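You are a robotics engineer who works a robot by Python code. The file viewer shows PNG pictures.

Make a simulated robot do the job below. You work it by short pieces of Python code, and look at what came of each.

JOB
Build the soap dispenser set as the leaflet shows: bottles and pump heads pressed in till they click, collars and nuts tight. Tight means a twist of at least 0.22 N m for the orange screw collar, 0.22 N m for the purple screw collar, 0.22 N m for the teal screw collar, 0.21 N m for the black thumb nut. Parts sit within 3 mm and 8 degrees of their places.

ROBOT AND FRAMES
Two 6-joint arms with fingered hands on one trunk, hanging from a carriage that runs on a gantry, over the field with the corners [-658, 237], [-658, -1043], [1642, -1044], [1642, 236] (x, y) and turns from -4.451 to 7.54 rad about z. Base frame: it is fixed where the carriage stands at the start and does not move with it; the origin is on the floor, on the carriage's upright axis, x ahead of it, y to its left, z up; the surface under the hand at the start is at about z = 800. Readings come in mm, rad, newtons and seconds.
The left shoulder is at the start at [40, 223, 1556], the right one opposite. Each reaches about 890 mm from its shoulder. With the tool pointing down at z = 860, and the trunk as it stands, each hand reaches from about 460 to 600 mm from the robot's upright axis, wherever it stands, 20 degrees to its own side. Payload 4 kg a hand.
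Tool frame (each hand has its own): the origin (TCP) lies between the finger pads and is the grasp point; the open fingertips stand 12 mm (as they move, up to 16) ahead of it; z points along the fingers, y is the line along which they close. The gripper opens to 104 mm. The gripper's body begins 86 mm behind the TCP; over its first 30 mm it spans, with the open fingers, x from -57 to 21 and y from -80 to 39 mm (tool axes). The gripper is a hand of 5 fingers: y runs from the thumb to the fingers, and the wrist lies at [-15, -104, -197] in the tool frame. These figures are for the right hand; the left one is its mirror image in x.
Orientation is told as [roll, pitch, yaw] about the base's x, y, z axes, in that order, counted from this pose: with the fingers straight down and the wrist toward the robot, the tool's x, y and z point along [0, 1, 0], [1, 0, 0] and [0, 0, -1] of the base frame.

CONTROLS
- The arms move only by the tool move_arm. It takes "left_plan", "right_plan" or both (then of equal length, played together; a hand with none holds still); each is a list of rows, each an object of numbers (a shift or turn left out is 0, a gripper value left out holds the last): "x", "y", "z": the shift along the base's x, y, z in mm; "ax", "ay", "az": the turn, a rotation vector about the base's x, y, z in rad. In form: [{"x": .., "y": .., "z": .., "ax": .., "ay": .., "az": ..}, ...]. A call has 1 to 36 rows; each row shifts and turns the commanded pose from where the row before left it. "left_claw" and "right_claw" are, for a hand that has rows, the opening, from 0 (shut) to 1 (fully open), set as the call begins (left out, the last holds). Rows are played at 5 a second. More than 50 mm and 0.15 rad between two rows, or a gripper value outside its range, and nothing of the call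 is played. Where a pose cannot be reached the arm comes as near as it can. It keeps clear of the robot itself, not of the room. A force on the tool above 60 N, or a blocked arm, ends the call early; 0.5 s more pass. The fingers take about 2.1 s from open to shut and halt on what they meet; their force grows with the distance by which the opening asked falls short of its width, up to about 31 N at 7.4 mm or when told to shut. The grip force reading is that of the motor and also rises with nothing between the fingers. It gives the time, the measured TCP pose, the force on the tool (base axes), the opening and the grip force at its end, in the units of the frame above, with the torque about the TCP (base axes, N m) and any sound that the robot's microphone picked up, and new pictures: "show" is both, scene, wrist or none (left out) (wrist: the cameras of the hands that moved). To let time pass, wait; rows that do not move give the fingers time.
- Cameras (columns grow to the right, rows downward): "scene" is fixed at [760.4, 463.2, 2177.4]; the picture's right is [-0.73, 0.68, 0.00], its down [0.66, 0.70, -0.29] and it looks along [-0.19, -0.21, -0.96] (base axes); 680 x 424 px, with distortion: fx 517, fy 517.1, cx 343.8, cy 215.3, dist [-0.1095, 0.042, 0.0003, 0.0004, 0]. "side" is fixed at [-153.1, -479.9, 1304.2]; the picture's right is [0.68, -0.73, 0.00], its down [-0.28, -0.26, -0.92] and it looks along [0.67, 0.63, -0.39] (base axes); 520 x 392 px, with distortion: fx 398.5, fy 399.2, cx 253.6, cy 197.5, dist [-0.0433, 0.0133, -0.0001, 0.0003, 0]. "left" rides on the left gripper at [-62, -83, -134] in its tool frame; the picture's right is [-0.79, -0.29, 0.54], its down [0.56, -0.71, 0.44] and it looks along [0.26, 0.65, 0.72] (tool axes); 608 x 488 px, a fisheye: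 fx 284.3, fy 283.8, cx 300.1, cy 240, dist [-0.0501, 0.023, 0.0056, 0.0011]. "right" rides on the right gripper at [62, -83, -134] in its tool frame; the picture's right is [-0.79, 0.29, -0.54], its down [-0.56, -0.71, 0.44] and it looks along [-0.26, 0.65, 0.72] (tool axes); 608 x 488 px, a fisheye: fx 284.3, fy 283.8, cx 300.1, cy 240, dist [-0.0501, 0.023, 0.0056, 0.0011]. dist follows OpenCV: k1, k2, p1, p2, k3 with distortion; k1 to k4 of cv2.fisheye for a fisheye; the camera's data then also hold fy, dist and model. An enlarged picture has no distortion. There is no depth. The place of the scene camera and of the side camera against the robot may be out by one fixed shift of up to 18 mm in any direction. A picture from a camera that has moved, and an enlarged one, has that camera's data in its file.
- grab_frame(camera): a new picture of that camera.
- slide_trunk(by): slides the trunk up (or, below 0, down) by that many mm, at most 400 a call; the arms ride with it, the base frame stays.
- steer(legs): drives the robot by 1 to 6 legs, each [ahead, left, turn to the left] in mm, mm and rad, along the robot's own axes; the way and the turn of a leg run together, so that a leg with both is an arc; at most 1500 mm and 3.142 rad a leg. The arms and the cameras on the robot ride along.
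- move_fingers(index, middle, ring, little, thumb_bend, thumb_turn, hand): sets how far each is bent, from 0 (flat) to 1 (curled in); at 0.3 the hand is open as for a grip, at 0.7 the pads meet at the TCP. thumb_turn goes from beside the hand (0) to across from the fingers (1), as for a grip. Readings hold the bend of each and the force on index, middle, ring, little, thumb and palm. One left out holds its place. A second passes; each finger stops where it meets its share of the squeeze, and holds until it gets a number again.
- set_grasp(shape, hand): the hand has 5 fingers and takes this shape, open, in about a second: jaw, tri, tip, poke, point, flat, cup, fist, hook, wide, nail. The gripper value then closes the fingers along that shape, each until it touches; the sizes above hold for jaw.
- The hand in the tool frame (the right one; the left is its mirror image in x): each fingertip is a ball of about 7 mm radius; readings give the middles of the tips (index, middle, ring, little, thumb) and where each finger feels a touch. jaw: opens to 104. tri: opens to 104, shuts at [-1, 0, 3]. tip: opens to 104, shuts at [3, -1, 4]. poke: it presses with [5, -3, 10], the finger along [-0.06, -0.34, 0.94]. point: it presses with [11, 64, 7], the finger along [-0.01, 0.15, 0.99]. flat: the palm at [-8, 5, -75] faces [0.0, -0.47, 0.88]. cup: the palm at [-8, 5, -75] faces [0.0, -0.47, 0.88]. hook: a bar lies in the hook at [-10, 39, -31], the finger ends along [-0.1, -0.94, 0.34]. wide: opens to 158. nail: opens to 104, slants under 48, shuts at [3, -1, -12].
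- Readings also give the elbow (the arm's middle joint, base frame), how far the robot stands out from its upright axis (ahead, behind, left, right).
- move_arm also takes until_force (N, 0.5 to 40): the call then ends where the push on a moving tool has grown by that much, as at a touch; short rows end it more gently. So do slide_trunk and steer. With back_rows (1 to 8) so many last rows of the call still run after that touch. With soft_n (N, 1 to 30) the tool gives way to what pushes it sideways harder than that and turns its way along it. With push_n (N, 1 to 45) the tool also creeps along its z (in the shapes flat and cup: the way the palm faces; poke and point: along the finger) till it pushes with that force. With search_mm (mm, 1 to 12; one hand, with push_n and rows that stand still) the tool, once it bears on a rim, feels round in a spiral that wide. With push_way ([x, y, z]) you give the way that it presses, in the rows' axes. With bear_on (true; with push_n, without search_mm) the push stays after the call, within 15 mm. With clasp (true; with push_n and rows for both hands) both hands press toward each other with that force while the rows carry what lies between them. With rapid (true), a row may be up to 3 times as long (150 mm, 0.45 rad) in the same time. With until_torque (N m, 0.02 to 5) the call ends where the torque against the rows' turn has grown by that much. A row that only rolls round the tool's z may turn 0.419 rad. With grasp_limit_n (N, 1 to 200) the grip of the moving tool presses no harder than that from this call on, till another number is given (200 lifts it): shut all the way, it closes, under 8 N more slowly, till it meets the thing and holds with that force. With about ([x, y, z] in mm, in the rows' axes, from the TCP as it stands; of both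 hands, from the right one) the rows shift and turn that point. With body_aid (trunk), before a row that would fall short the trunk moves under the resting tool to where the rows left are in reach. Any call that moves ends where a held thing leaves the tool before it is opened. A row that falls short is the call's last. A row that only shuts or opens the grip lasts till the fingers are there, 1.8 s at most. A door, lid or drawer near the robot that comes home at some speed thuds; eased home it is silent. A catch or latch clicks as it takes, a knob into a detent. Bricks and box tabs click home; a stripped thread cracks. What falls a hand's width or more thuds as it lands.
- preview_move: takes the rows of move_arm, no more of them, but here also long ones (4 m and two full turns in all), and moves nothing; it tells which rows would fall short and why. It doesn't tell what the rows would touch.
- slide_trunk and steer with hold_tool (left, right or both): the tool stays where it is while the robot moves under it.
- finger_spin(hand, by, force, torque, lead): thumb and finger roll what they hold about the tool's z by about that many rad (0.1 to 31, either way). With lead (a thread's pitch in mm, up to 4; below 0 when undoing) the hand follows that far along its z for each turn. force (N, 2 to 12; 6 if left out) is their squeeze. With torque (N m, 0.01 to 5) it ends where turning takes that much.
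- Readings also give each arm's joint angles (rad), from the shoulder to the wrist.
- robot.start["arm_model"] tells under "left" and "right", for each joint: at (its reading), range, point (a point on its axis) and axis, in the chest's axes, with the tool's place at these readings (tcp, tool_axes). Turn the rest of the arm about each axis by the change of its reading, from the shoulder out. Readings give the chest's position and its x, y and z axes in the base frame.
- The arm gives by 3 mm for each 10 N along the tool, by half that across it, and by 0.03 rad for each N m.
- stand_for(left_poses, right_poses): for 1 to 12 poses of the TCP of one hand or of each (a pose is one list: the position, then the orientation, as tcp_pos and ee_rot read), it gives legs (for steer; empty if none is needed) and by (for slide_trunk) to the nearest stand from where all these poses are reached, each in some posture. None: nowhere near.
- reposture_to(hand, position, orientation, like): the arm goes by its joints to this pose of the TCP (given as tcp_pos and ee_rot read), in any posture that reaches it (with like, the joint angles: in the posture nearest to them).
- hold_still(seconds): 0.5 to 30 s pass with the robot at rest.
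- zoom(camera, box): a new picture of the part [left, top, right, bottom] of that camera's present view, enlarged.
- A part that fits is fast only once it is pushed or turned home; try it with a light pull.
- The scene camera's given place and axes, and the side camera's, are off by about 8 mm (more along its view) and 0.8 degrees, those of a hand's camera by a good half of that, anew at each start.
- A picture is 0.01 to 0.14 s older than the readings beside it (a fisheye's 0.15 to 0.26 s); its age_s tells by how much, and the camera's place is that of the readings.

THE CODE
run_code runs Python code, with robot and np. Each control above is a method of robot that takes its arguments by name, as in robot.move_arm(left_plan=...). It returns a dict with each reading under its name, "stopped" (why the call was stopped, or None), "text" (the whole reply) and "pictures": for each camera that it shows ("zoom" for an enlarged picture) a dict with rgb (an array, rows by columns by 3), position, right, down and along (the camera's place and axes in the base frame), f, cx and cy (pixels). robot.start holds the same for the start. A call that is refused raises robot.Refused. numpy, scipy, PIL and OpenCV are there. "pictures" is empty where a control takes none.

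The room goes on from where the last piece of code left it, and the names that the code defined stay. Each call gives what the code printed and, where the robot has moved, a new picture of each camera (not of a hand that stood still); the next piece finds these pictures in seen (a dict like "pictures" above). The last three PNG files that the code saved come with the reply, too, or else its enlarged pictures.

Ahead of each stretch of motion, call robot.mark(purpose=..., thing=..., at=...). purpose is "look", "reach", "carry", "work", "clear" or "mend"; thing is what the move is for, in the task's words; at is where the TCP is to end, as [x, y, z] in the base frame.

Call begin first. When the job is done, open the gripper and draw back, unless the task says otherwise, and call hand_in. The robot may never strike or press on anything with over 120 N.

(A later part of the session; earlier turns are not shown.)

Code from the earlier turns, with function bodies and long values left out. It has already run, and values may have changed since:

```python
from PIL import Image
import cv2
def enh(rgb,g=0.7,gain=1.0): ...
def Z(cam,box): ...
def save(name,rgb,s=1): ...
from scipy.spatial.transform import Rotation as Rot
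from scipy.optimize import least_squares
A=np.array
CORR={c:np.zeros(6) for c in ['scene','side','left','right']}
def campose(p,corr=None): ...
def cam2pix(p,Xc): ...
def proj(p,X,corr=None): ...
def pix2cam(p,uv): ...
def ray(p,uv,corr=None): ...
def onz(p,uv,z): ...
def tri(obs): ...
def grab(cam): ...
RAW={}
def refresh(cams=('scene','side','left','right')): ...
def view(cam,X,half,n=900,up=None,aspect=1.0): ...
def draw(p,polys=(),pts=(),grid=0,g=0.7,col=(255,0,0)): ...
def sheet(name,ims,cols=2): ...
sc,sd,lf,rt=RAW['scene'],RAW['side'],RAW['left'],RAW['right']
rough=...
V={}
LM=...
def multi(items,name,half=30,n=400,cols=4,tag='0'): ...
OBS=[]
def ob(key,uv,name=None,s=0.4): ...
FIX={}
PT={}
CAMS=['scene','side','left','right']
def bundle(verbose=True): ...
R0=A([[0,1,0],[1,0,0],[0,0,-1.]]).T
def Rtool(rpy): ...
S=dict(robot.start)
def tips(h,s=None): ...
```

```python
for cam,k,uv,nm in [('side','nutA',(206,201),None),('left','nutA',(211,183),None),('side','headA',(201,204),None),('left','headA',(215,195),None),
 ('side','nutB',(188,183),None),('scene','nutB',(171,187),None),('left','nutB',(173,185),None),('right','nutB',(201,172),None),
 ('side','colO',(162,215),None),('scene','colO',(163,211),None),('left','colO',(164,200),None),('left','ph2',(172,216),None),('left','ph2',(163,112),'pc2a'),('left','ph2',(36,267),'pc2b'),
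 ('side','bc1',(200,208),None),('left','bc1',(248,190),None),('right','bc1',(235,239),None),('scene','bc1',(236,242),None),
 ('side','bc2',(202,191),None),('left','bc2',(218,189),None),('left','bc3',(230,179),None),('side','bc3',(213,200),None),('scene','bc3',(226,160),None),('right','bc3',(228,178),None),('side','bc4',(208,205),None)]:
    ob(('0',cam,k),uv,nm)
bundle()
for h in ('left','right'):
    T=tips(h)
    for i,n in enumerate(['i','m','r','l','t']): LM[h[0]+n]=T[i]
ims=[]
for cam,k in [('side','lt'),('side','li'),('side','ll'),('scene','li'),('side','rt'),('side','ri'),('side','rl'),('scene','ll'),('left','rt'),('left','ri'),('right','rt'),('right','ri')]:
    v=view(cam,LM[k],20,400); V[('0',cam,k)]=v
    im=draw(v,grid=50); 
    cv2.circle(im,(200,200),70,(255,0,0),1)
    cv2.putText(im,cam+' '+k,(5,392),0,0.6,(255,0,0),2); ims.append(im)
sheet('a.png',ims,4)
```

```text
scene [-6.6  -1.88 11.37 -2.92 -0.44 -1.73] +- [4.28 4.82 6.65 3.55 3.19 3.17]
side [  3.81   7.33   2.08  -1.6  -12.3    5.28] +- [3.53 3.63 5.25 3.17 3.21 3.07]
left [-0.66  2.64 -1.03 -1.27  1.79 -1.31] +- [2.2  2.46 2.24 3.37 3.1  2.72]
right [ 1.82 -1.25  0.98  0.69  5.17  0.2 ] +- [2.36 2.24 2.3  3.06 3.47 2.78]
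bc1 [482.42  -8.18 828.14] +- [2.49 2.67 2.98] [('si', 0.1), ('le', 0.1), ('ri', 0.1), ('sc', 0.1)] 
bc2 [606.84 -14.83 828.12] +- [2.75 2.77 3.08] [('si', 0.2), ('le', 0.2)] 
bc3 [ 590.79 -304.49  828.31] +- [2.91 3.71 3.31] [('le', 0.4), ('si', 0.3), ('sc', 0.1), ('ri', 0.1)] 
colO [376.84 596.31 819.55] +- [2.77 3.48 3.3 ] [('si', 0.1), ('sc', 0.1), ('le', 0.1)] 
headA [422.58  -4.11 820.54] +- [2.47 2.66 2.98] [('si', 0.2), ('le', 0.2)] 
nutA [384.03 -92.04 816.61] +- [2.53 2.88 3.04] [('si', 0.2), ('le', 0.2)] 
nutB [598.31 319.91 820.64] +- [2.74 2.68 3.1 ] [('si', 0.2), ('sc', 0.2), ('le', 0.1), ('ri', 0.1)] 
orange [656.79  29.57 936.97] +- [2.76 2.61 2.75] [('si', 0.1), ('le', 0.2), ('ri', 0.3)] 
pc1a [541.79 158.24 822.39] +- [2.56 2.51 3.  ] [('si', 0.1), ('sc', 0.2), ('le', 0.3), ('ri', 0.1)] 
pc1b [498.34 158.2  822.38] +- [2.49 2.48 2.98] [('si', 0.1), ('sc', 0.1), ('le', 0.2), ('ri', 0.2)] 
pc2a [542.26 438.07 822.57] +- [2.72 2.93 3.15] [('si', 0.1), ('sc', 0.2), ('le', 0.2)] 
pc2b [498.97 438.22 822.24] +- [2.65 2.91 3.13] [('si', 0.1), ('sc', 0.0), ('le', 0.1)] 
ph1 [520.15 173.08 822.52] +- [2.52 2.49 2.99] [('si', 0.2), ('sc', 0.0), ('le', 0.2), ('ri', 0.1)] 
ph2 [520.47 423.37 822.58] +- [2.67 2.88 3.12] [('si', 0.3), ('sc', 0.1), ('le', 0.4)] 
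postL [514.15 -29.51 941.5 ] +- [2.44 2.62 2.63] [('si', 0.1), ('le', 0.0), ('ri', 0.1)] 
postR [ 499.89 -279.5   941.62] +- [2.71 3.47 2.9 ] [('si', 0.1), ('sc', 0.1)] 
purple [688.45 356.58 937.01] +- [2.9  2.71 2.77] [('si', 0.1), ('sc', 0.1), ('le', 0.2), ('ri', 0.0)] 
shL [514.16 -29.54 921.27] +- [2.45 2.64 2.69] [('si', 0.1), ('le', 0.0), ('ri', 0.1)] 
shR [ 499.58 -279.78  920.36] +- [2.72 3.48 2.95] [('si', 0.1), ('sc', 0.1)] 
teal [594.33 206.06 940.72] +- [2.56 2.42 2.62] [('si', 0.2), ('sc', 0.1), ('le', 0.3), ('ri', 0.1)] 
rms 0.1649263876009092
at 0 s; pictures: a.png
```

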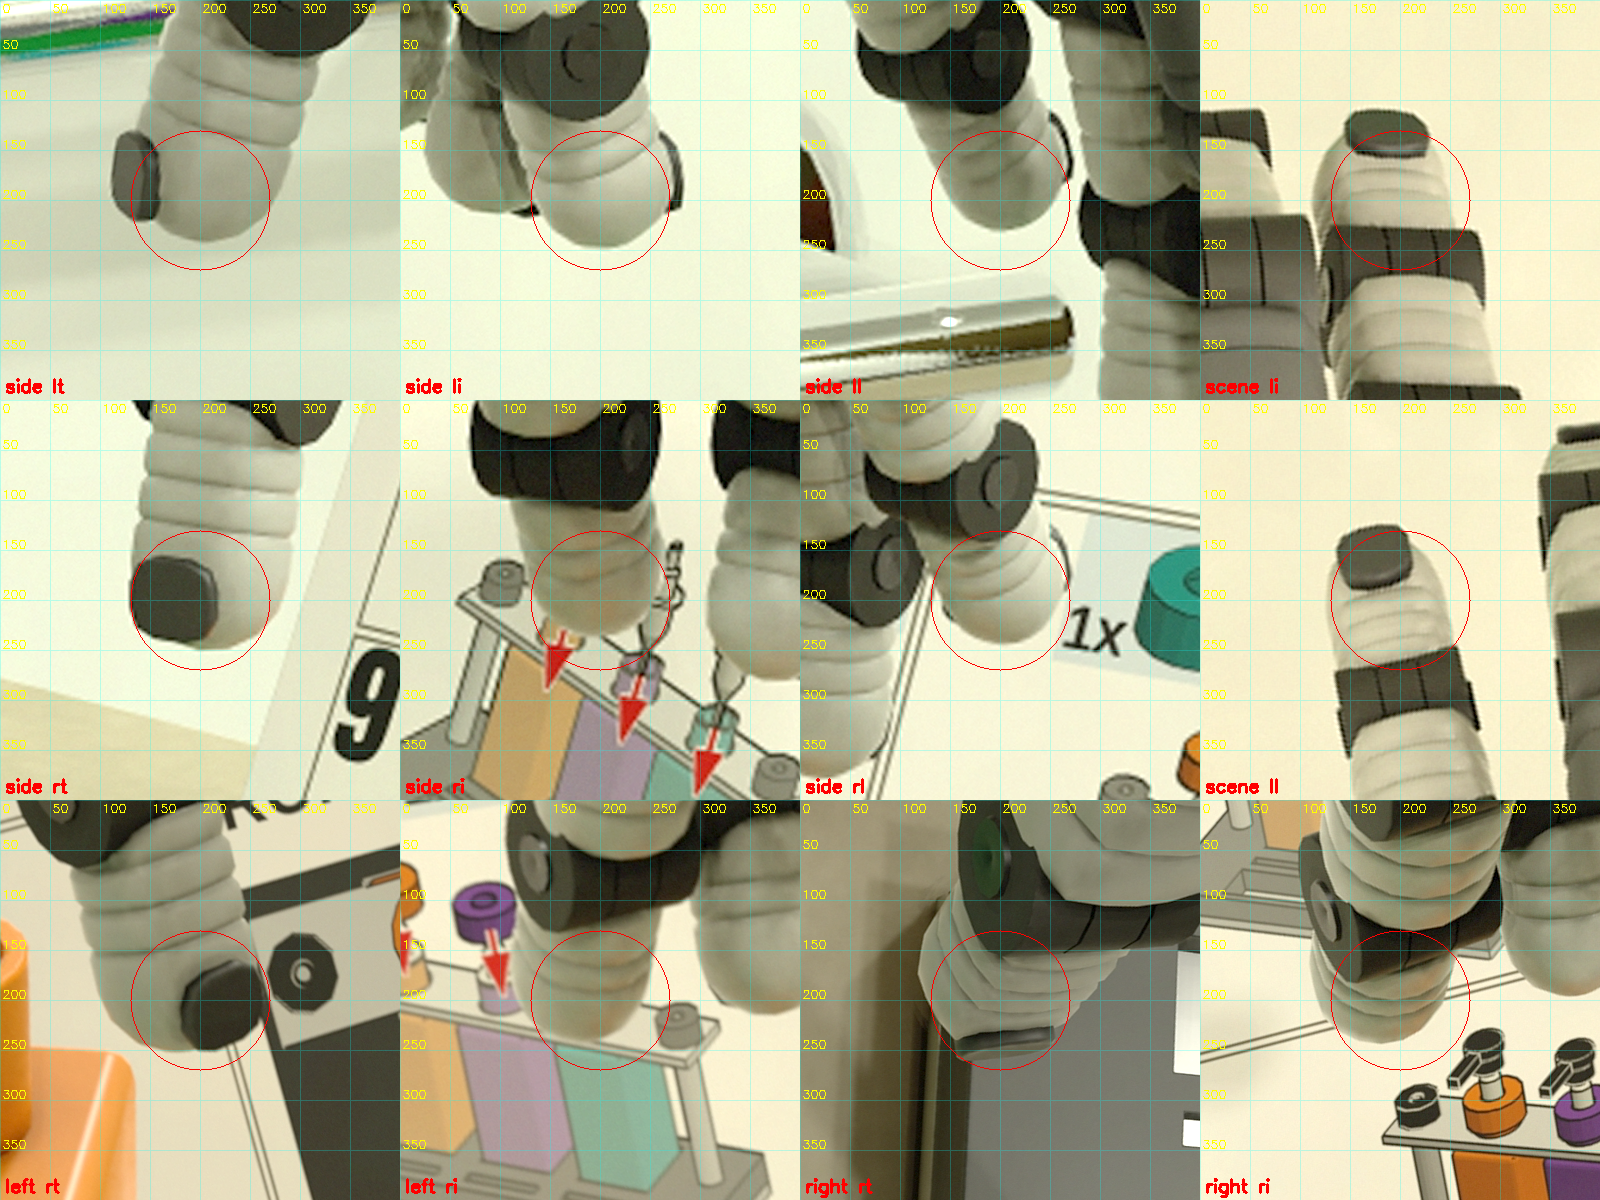

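```python
for cam,k,uv in [('side','lt',(207,163)),('side','li',(200,178)),('side','ll',(198,168)),('scene','li',(182,187)),('side','rt',(210,172)),('side','ri',(186,166)),('side','rl',(203,182)),('scene','ll',(185,193)),('left','rt',(172,174)),('left','ri',(178,172)),('right','ri',(180,175))]:
    ob(('0',cam,k),uv,None,0.7); FIX[k]=(LM[k].copy(),1.0)
bundle()
v=view('side',[545,-160,826],110,900,aspect=1.7); V['sb']=v; Image.fromarray(draw(v,grid=100,g=0.5)).save('a.png')
def ortho(p,c,half,z,s=4,ang=0):
    """top view resampled on plane z; x up, y left"""
    n=(int(2*half[0]*s),int(2*half[1]*s)); ii,jj=np.meshgrid(np.arange(n[0]),np.arange(n[1]),indexing='ij')
    a=half[0]-ii/s; b=half[1]-jj/s; ca,sa=np.cos(ang),np.sin(ang)
    X=np.c_[(c[0]+ca*a-sa*b).ravel(),(c[1]+sa*a+ca*b).ravel(),np.full(a.size,z)]
    m=proj(p,X).astype(np.float32)
    return cv2.remap(p['rgb'],m[:,0].reshape(n),m[:,1].reshape(n),cv2.INTER_CUBIC)
def ogrid(im,half,s=4,step=10,g=0.6):
    im=enh(im,g).copy(); ov=im.copy(); H,W=im.shape[:2]
    for a in range(-int(half[0]//step)*step,int(half[0])+1,step):
        i=int(round((half[0]-a)*s)); cv2.line(ov,(0,i),(W,i),(0,255,255),1)
    for b in range(-int(half[1]//step)*step,int(half[1])+1,step):
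        j=int(round((half[1]-b)*s)); cv2.line(ov,(j,0),(j,H),(0,255,255),1)
    im=cv2.addWeighted(ov,0.3,im,0.7,0)
    for a in range(-int(half[0]//step)*step,int(half[0])+1,step): cv2.putText(im,str(a),(2,int((half[0]-a)*s)-2),0,0.38,(255,255,0),1)
    for b in range(-int(half[1]//step)*step,int(half[1])+1,step): cv2.putText(im,str(b),(int((half[1]-b)*s)+2,12),0,0.38,(255,255,0),1)
    return im
B0=(PT['postL']+PT['postR'])/2; d=PT['postL']-PT['postR']; BA=np.arctan2(-d[0],d[1]); print(B0,BA,np.linalg.norm(d))
d=PT['bc2']-PT['bc3']; print(np.arctan2(-d[0],d[1])); d=PT['bc2']-PT['bc1']; print(np.arctan2(d[1],d[0]))
zb=PT['bc1'][2]
v2=view('right',[545,-160,826],130,1000); V['rb']=v2
c=B0[:2]
sheet('b.png',[ogrid(ortho(v,c,(110,155),zb,5,BA),(110,155),5)[:750],ogrid(ortho(v2,c,(110,155),zb,5,BA),(110,155),5)[:750]],1)
```

```text
scene [-5.27 -3.7  14.91 -2.96 -1.31 -1.  ] +- [3.11 4.06 2.92 3.24 2.42 2.45]
side [  3.32   9.15   1.73  -2.52 -11.84   4.78] +- [2.53 2.9  2.07 2.98 2.5  1.84]
left [ 1.85  3.69 -0.63 -1.37  3.14 -1.57] +- [1.09 1.06 0.92 2.54 2.8  2.11]
right [ 1.17  1.54  1.77 -0.29  5.9  -0.58] +- [0.71 0.79 0.73 2.72 2.64 2.47]
bc1 [480.62  -9.7  826.44] +- [0.85 0.82 0.91] [('si', 0.1), ('le', 0.1), ('ri', 0.1), ('sc', 0.1)] 
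bc2 [604.9  -16.38 826.39] +- [1.04 0.88 0.96] [('si', 0.2), ('le', 0.2)] 
bc3 [ 588.79 -305.75  826.94] +- [1.33 1.26 1.35] [('le', 0.3), ('si', 0.3), ('sc', 0.2), ('ri', 0.1)] 
colO [375.39 594.36 817.15] +- [1.26 1.37 1.34] [('si', 0.1), ('sc', 0.0), ('le', 0.1)] 
headA [420.84  -5.65 818.88] +- [0.9  0.9  0.98] [('si', 0.2), ('le', 0.2)] 
li [ 380.02  302.22 1050.27] +- [0.68 0.71 0.71] [('si', 0.2), ('sc', 0.2)] [ 0.02  0.32 -0.5 ]
ll [ 376.63  368.26 1071.13] +- [0.71 0.75 0.73] [('si', 0.3), ('sc', 0.1)] [-0.25  0.15  0.23]
lt [ 262.41  313.17 1051.06] +- [0.81 0.94 0.8 ] [('si', 0.3)] [0.21 0.07 0.61]
nutA [382.29 -93.5  815.08] +- [0.99 1.03 1.13] [('si', 0.2), ('le', 0.2)] 
nutB [596.52 318.04 818.52] +- [0.93 0.87 1.  ] [('si', 0.2), ('sc', 0.2), ('le', 0.1), ('ri', 0.2)] 
orange [654.89  28.11 935.04] +- [0.95 0.75 0.81] [('si', 0.1), ('le', 0.3), ('ri', 0.3)] 
pc1a [540.   156.54 820.48] +- [0.8  0.75 0.84] [('si', 0.1), ('sc', 0.2), ('le', 0.3), ('ri', 0.1)] 
pc1b [496.59 156.52 820.49] +- [0.78 0.74 0.82] [('si', 0.1), ('sc', 0.1), ('le', 0.1), ('ri', 0.1)] 
pc2a [540.58 436.14 820.31] +- [1.03 1.02 1.13] [('si', 0.1), ('sc', 0.2), ('le', 0.2)] 
pc2b [497.34 436.31 820.  ] +- [1.01 1.01 1.1 ] [('si', 0.1), ('sc', 0.0), ('le', 0.0)] 
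ph1 [518.38 171.37 820.61] +- [0.79 0.74 0.83] [('si', 0.2), ('sc', 0.0), ('le', 0.2), ('ri', 0.2)] 
ph2 [518.81 421.47 820.35] +- [1.   0.99 1.1 ] [('si', 0.3), ('sc', 0.2), ('le', 0.4)] 
postL [512.37 -30.88 939.7 ] +- [0.84 0.77 0.8 ] [('si', 0.1), ('le', 0.1), ('ri', 0.1)] 
postR [ 497.91 -280.65  940.16] +- [1.31 1.16 1.32] [('si', 0.1), ('sc', 0.1)] 
purple [686.55 354.73 934.73] +- [0.93 0.89 0.98] [('si', 0.0), ('sc', 0.1), ('le', 0.2), ('ri', 0.0)] 
ri [677.84  60.67 978.8 ] +- [0.83 0.7  0.73] [('si', 0.6), ('le', 0.1), ('ri', 0.2)] [-0.57  0.38  0.65]
rl [ 673.83   -5.69 1000.69] +- [0.93 0.84 0.78] [('si', 0.3)] [ 0.05 -0.41 -0.52]
rt [560.31  49.8  980.15] +- [0.82 0.68 0.68] [('si', 0.4), ('le', 0.3)] [ 0.91 -0.2   0.01]
shL [512.38 -30.94 919.49] +- [0.84 0.78 0.82] [('si', 0.1), ('le', 0.1), ('ri', 0.1)] 
shR [ 497.61 -280.94  918.93] +- [1.3  1.16 1.33] [('si', 0.1), ('sc', 0.1)] 
teal [592.48 204.4  938.69] +- [0.74 0.65 0.71] [('si', 0.2), ('sc', 0.1), ('le', 0.3), ('ri', 0.2)] 
rms 0.1955840665244834
[ 505.14 -155.77  939.93] -0.05786795233215289 250.1829170082309
-0.055620111289570145
-0.053643993672304685
at 0 s; pictures: a.png, b.png
```

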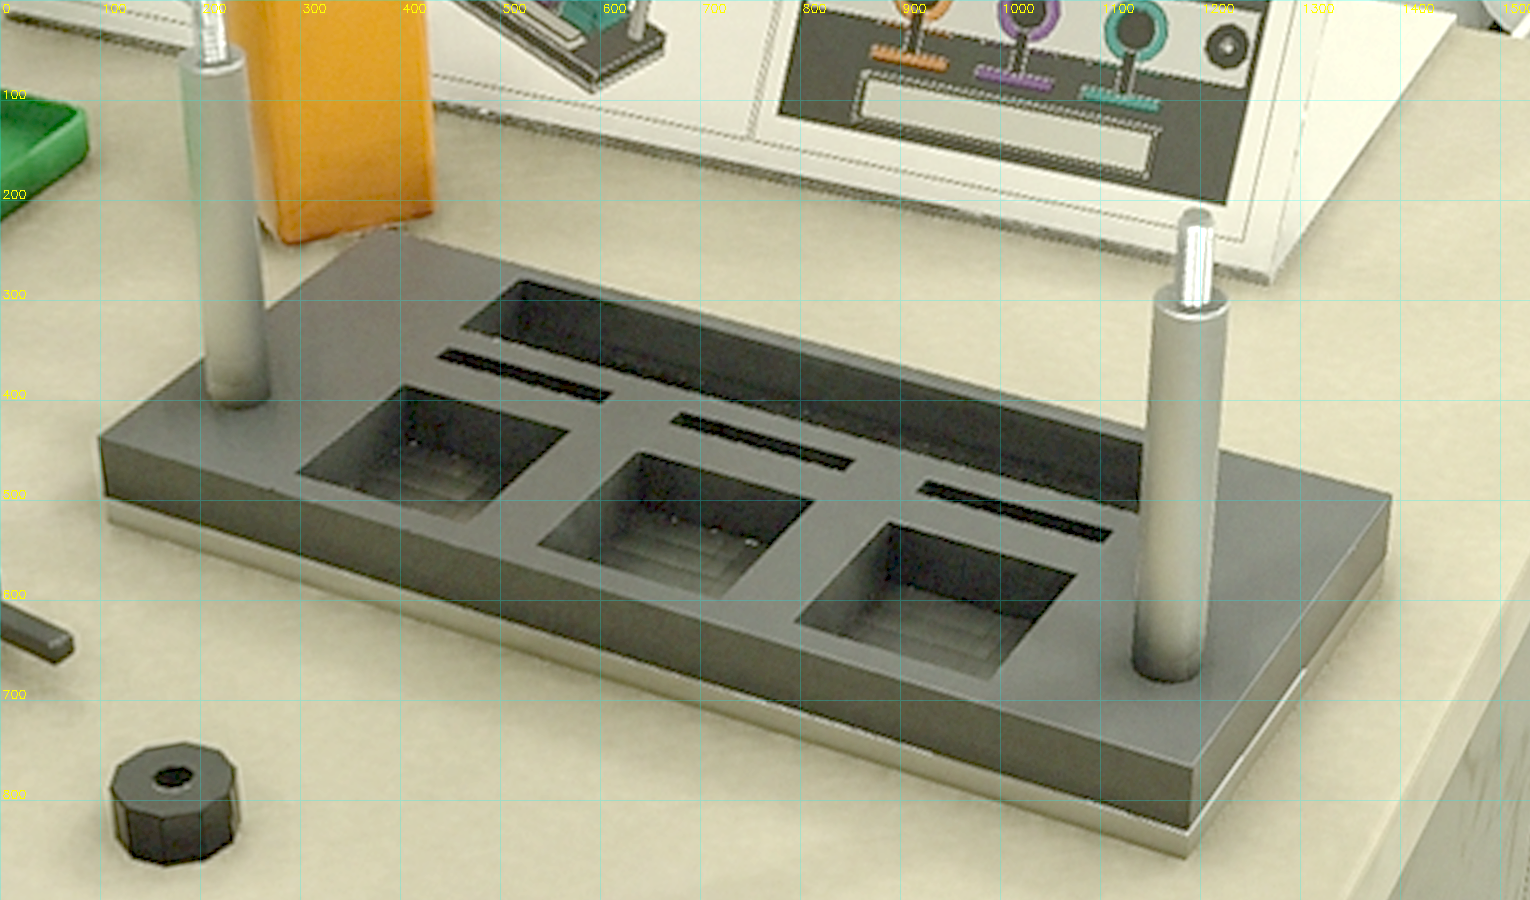

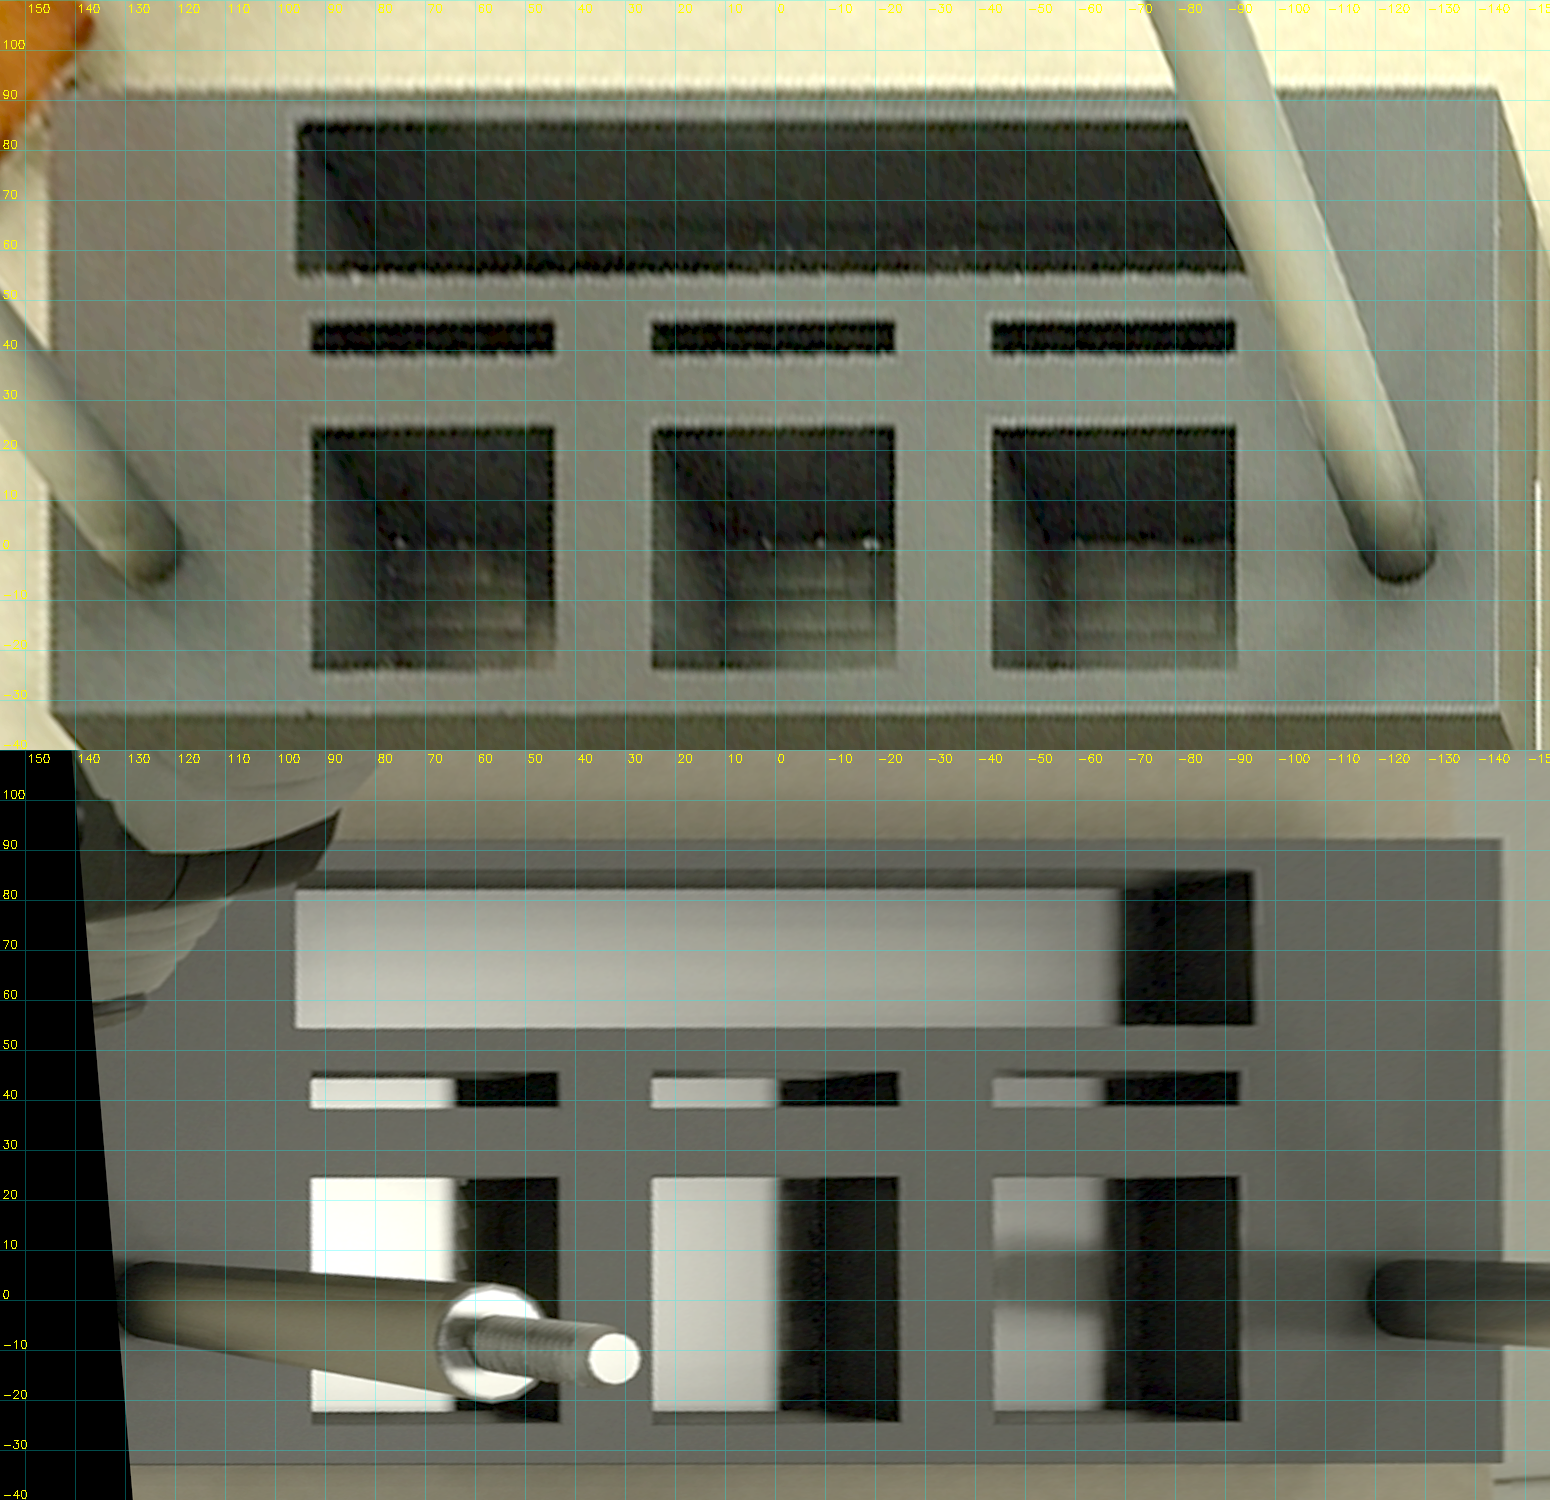

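```python
def box(c,hx,hy,z0,z1,ang=0):
    ca,sa=np.cos(ang),np.sin(ang); q=[(c[0]+ca*a-sa*b,c[1]+sa*a+ca*b) for a,b in [(hx,hy),(hx,-hy),(-hx,-hy),(-hx,hy),(hx,hy)]]
    return [[(x,y,z0) for x,y in q],[(x,y,z1) for x,y in q]]+[[(x,y,z0),(x,y,z1)] for x,y in q[:4]]
def circ(c,r,z=None,n=40):
    t=np.linspace(0,2*np.pi,n+1); return np.c_[c[0]+r*np.cos(t),c[1]+r*np.sin(t),np.full(n+1,c[2] if z is None else z)]
ims=[]
for cam,k in [('scene','teal'),('scene','purple'),('right','teal'),('right','orange'),('left','orange'),('side','orange')]:
    X=PT[k]-[0,0,24]; v=view(cam,X,50,700); V[('b',cam,k)]=v
    ims.append(ogrid(ortho(v,X,(40,40),X[2],6),(40,40),6))
sheet('a.png',ims,3)
ims=[]
for cam,k in [('side','orange'),('side','teal'),('left','purple')]:
    X=PT[k]-[0,0,67]; v=view(cam,X,80,900,aspect=0.6); V[('c',cam,k)]=v
    ims.append(draw(v,polys=[circ(PT[k],13),circ(PT[k],13,PT[k][2]-24)],grid=50))
sheet('b.png',ims,3)
```

```text
at 0 s; pictures: a.png, b.png
```

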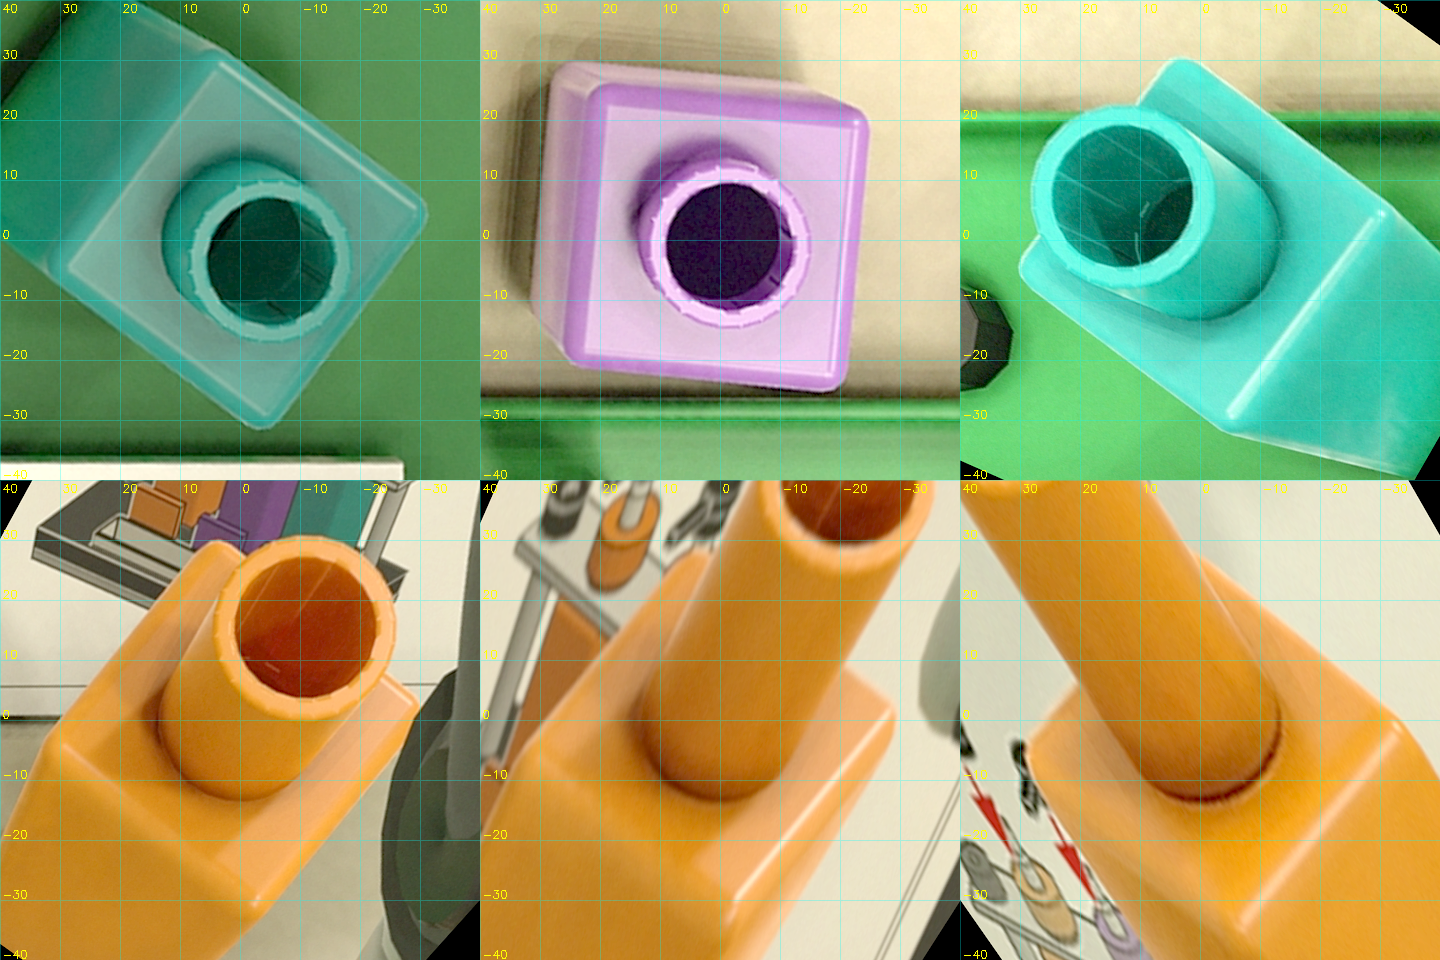

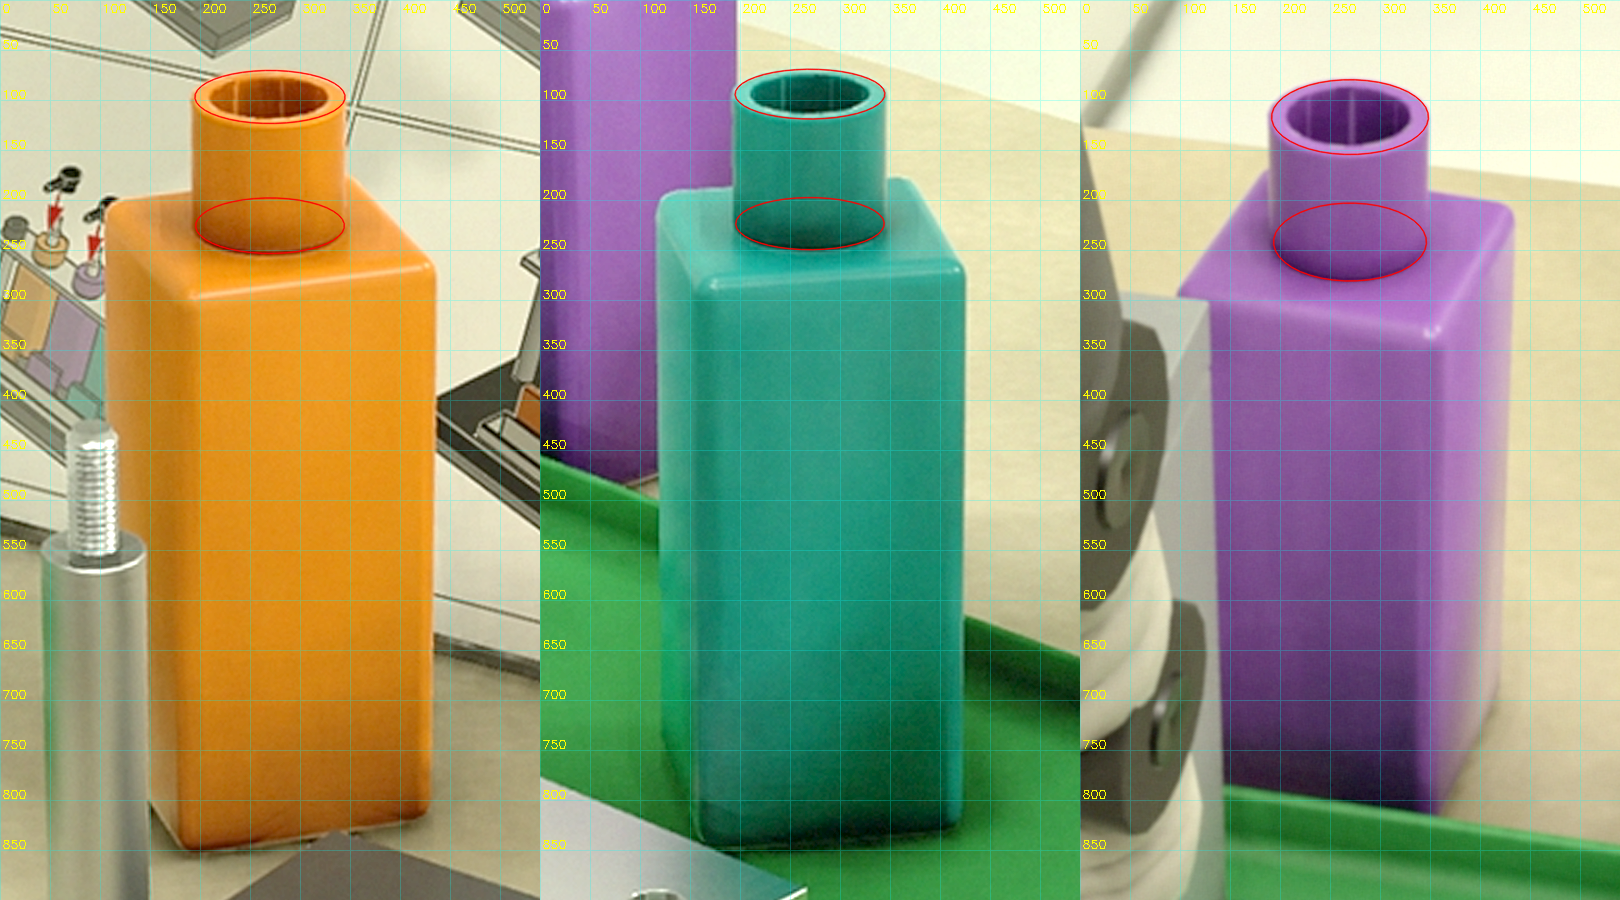

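```python
for k,(uv,z) in {'pu1':((371.5,302),935),'pu2':((387.5,318.5),935),'pu3':((404,336),935),'colP':((424,301),821),'colT':((448.3,340),817),'headB':((411,266),823),'headC':((358,336),819),
 'tP':((425.5,245),845),'tO':((442.5,262.5),845),'tT':((460.5,280),845),'tr1':((361,181),830),'tr2':((408,229),830)}.items():
    LM[k]=onz(RAW['scene'],uv,z); print(k,LM[k])
multi([(c,k) for k in ['pu1','pu2','pu3','colP','colT','headB'] for c in ('side','scene')],'a.png',half=40)
multi([(c,k) for k in ['tP','tO','tT','tr1','tr2','headC'] for c in ('side','scene')],'b.png',half=40)
```

```text
pu1 [611.14 390.01 935.  ]
pu2 [610.52 443.76 935.  ]
pu3 [610.72 499.29 935.  ]
colP [496.3  475.65 821.  ]
colT [520.99 589.14 817.  ]
headB [456.23 387.25 823.  ]
headC [682.38 423.07 819.  ]
tP [393.83 374.96 845.  ]
tO [394.71 438.16 845.  ]
tT [393.64 502.29 845.  ]
tr1 [390.52 126.64 830.  ]
tr2 [392.64 311.18 830.  ]
at 0 s; pictures: a.png, b.png
```

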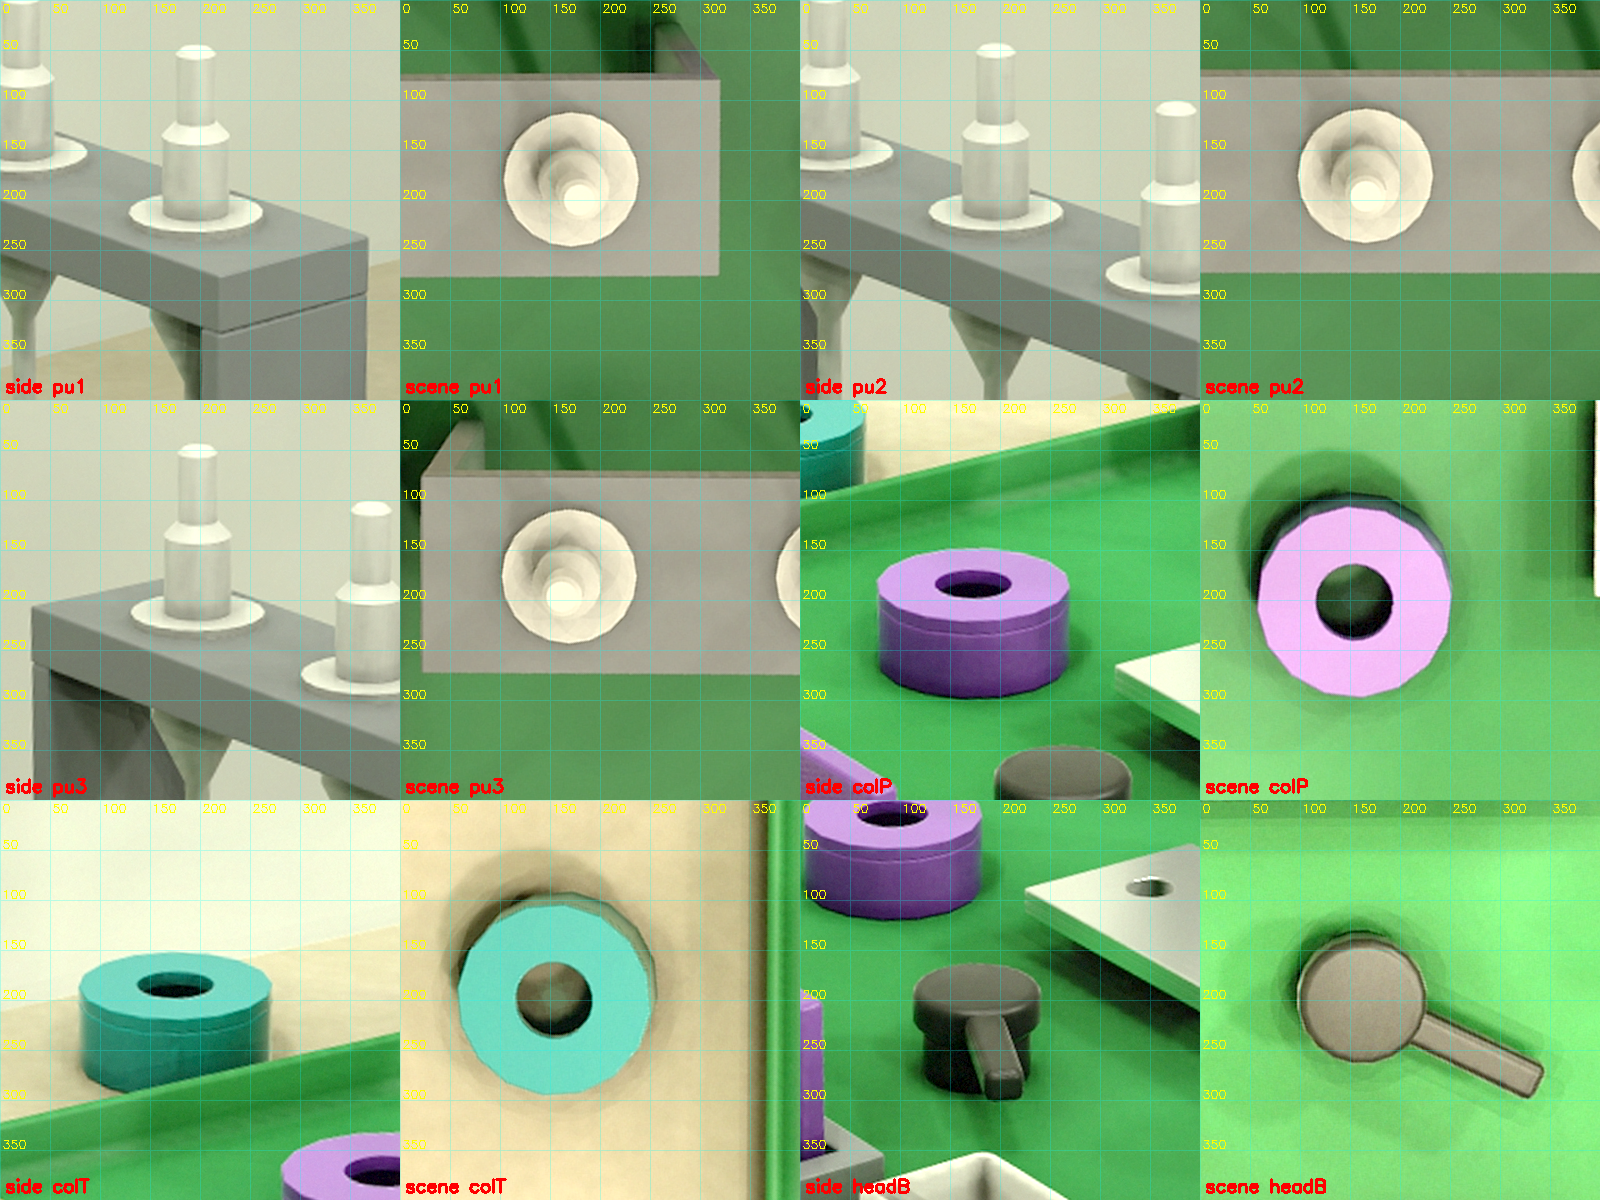

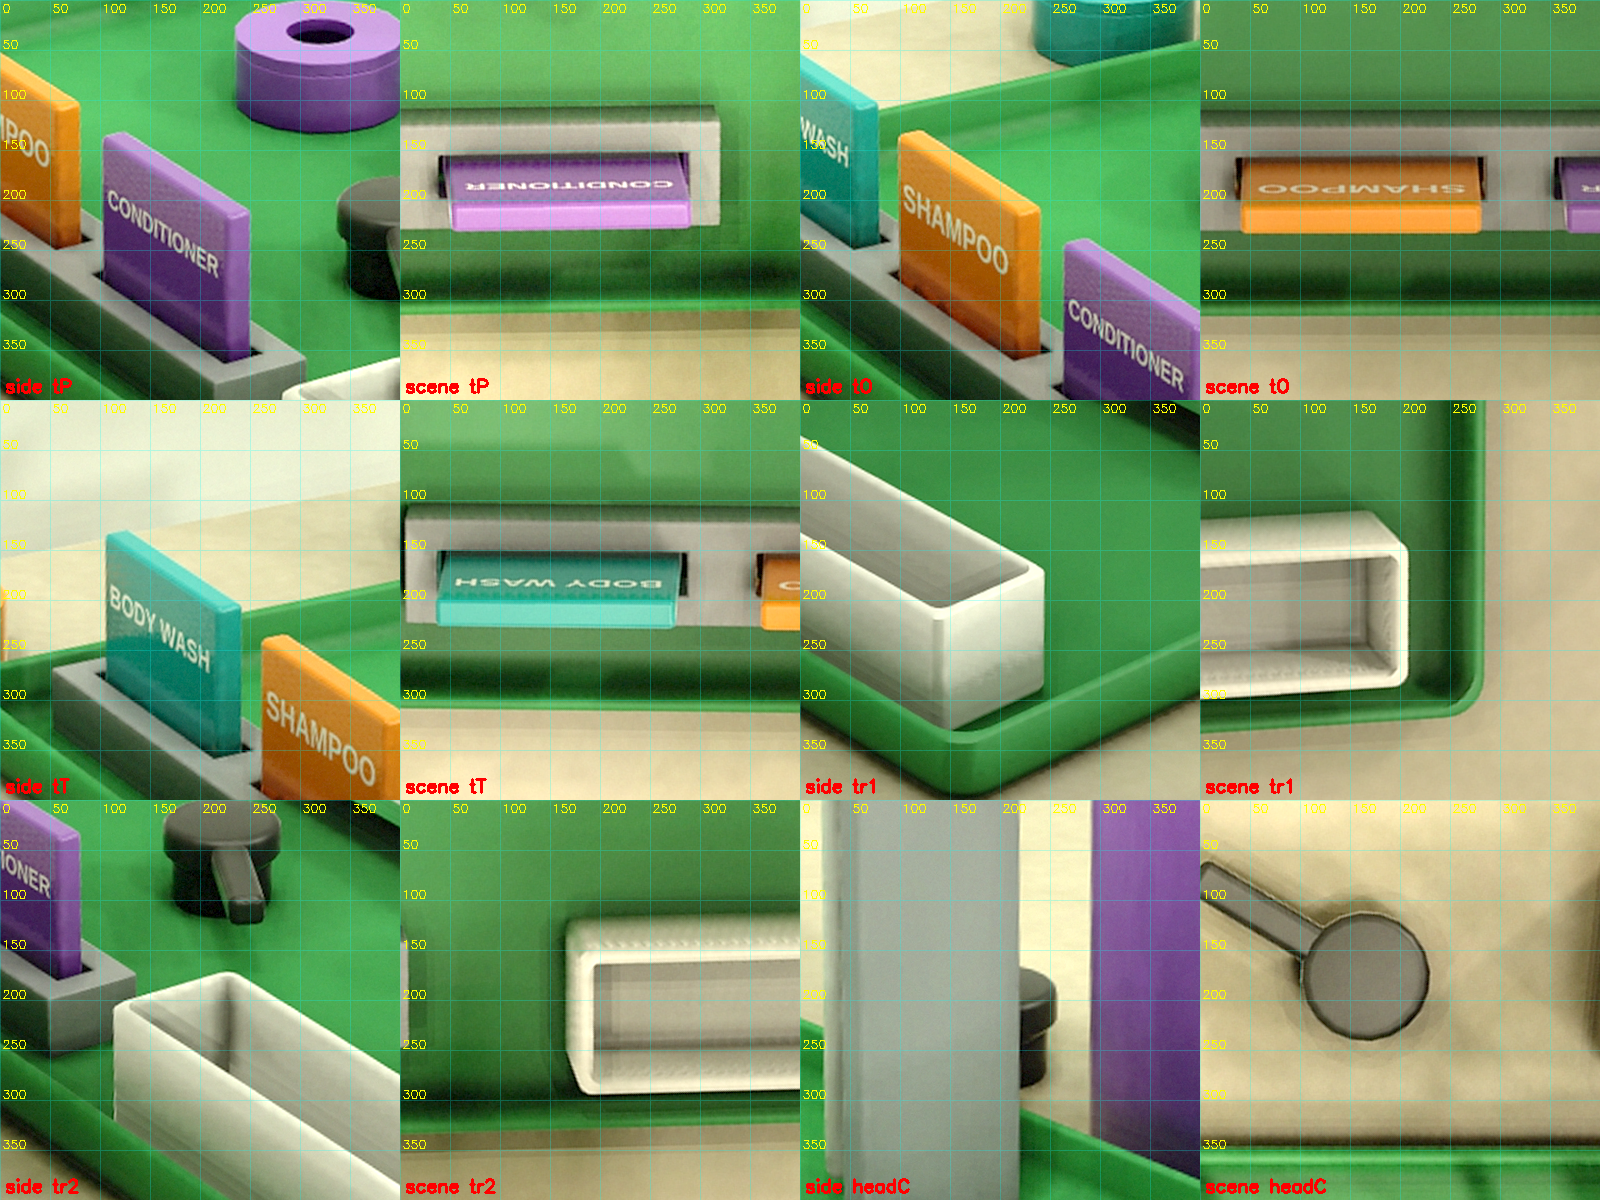

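```python
def t2(k,a,b,name=None,tag='0',add=True):
    X,e=tri([(V[(tag,'side',k)],a),(V[(tag,'scene',k)],b)]); n=name or k
    PT[n]=X; print(n,X,e)
    return X
t2('pu1',(196,211),(171,179),'fl1');t2('pu1',(196,50),(180,200));t2('pu2',(196,211),(166,175),'fl2');t2('pu2',(196,48),(165,196));t2('pu3',(198,211),(169,176),'fl3');t2('pu3',(198,49),(164,197))
t2('pu1',(220,278),(319,275),'rk1');t2('pu1',(367,238),(320,80),'rk2');t2('pu3',(32,207),(22,274),'rk3')
t2('colP',(173,184),(154,202));t2('colT',(175,185),(154,199));t2('headB',(177,186),(163,201));t2('headB',(204,277),(336,283),'spB')
t2('tP',(114,134),(52,218),'tP+');t2('tP',(240,208),(290,215),'tP-');t2('tO',(110,132),(40,218),'tO+');t2('tO',(231,205),(280,218),'tO-');t2('tT',(116,133),(36,214),'tT+');t2('tT',(232,205),(276,214),'tT-')
t2('tr1',(138,218),(207,286),'tr--');t2('tr1',(246,170),(207,146),'tr+-');t2('tr2',(112,203),(182,293),'tr-+');t2('tr2',(228,170),(180,152),'tr++')
PT['headC']=onz(V[('0','scene','headC')],(166,177),818.7);PT['spC']=onz(V[('0','scene','headC')],(3,71),816.5);print(PT['headC'],PT['spC'])
PT['spA'],e=tri([(V[('0','side','headA')],(347,308)),(V[('0','left','headA')],(374,89))]);print(PT['spA'],e)
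print('leaflet bottom',onz(RAW['scene'],(287,277),801),onz(RAW['side'],(432,255),801),onz(RAW['right'],(157,212),801))
print('leaflet top',tri([(RAW['scene'],(110,174)),(RAW['side'],(476,133))]),tri([(RAW['scene'],(218,305)),(RAW['right'],(307,7))]))
print('table',onz(RAW['scene'],(507,306),801),onz(RAW['side'],(408,378),801),onz(RAW['side'],(502,240),801))
for h in ('left','right'):
    print(h); m=robot.start['arm_model'][h]
AM=robot.start['arm_model']
def fk(h,q):
    m=AM[h]; R=np.eye(3); t=np.zeros(3); pts=[]
    for i in range(7):
        p=A(m['point'][i]); pts.append(R@p+t)
        if i==2: continue
        ax=A(m['axis'][i]); ax=ax/np.linalg.norm(ax)
        Ri=Rot.from_rotvec(ax*(q[i]-m['at'][i])).as_matrix()
        t=t+R@(p-Ri@p); R=R@Ri
    return R@A(m['tcp'])+t,R@A(m['tool_axes']).T,pts
print(fk('right',S['right_joint angles'])[:2],fk('left',S['left_joint angles'])[:2])
for h in ('left','right'):
    P_,R_,pts=fk(h,np.zeros(7)); print(h,P_,R_,A(pts))
```

```text
fl1 [614.84 395.45 930.55] [0.08, 0.08]
pu1 [614.66 395.27 964.29] [0.11, 0.11]
fl2 [614.96 450.39 930.21] [0.08, 0.08]
pu2 [614.93 450.59 964.22] [0.24, 0.24]
fl3 [615.   505.5  930.43] [0.13, 0.13]
pu3 [614.77 505.11 964.27] [0.07, 0.07]
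rk1 [594.88 365.45 927.98] [0.1, 0.1]
rk2 [634.25 365.46 927.96] [0.09, 0.09]
rk3 [594.93 535.1  928.09] [0.42, 0.42]
colP [495.9 484.7 821.4] [0.07, 0.07]
colT [520.94 598.29 817.2 ] [0.03, 0.03]
headB [455.99 394.63 823.32] [0.1, 0.1]
spB [438.2  359.73 821.06] [0.1, 0.1]
tP+ [391.78 404.54 849.08] [0.19, 0.19]
tP- [391.86 357.15 850.3 ] [0.08, 0.08]
tO+ [392.21 469.96 849.01] [0.13, 0.13]
tO- [392.33 422.12 850.15] [0.08, 0.08]
tT+ [391.68 534.62 848.79] [0.37, 0.37]
tT- [392.21 486.77 849.58] [0.16, 0.16]
tr-- [373.3  125.7  832.72] [0.09, 0.09]
tr+- [402.23 125.77 832.76] [0.02, 0.02]
tr-+ [374.13 314.98 832.78] [0.04, 0.04]
tr++ [402.89 315.48 832.04] [0.29, 0.29]
[686.88 429.76 818.7 ] [708.04 462.32 816.5 ]
[413.23 -44.25 817.57] [0.08, 0.08]
leaflet bottom [713.57 181.75 801.  ] [ 723.82 -229.16  801.  ] [719.96 187.31 801.  ]
leaflet top (array([ 868.95, -230.19, 1067.24]), [3.72, 3.72]) (array([ 869.44,  183.14, 1065.77]), [3.56, 3.56])
table [341.32 637.56 801.  ] [ 335.09 -342.98  801.  ] [ 917.06 -333.93  801.  ]
left
right
(array([ 620.47,   50.69, -575.52]), array([[ 0.,  1.,  0.],
       [ 1., -0.,  0.],
       [ 0.,  0., -1.]])) (array([ 321.5 ,  313.98, -504.2 ]), array([[-0.,  1., -0.],
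       [ 1.,  0., -0.],
       [-0., -0., -1.]]))
left [   4.82  270.59 -873.3 ] [[-0.   0.8 -0.6]
 [ 1.   0.  -0. ]
 [ 0.  -0.6 -0.8]] [[  40.    152.3     0.  ]
 [  40.    223.      0.  ]
 [  40.02  222.95 -103.19]
 [  70.28  222.98 -344.1 ]
 [  39.97  223.   -442.87]
 [  40.02  285.58 -652.92]
 [  40.04  285.58 -707.9 ]]
right [   4.59 -270.55 -873.33] [[-0.   0.8 -0.6]
 [ 1.   0.   0. ]
 [ 0.  -0.6 -0.8]] [[  40.   -152.4     0.  ]
 [  40.   -223.      0.  ]
 [  40.02 -223.01 -103.25]
 [  70.25 -222.99 -344.06]
 [  39.98 -222.99 -442.91]
 [  39.96 -285.56 -653.02]
 [  39.95 -285.56 -708.  ]]
at 0 s; pictures: none, as the robot has not moved
```

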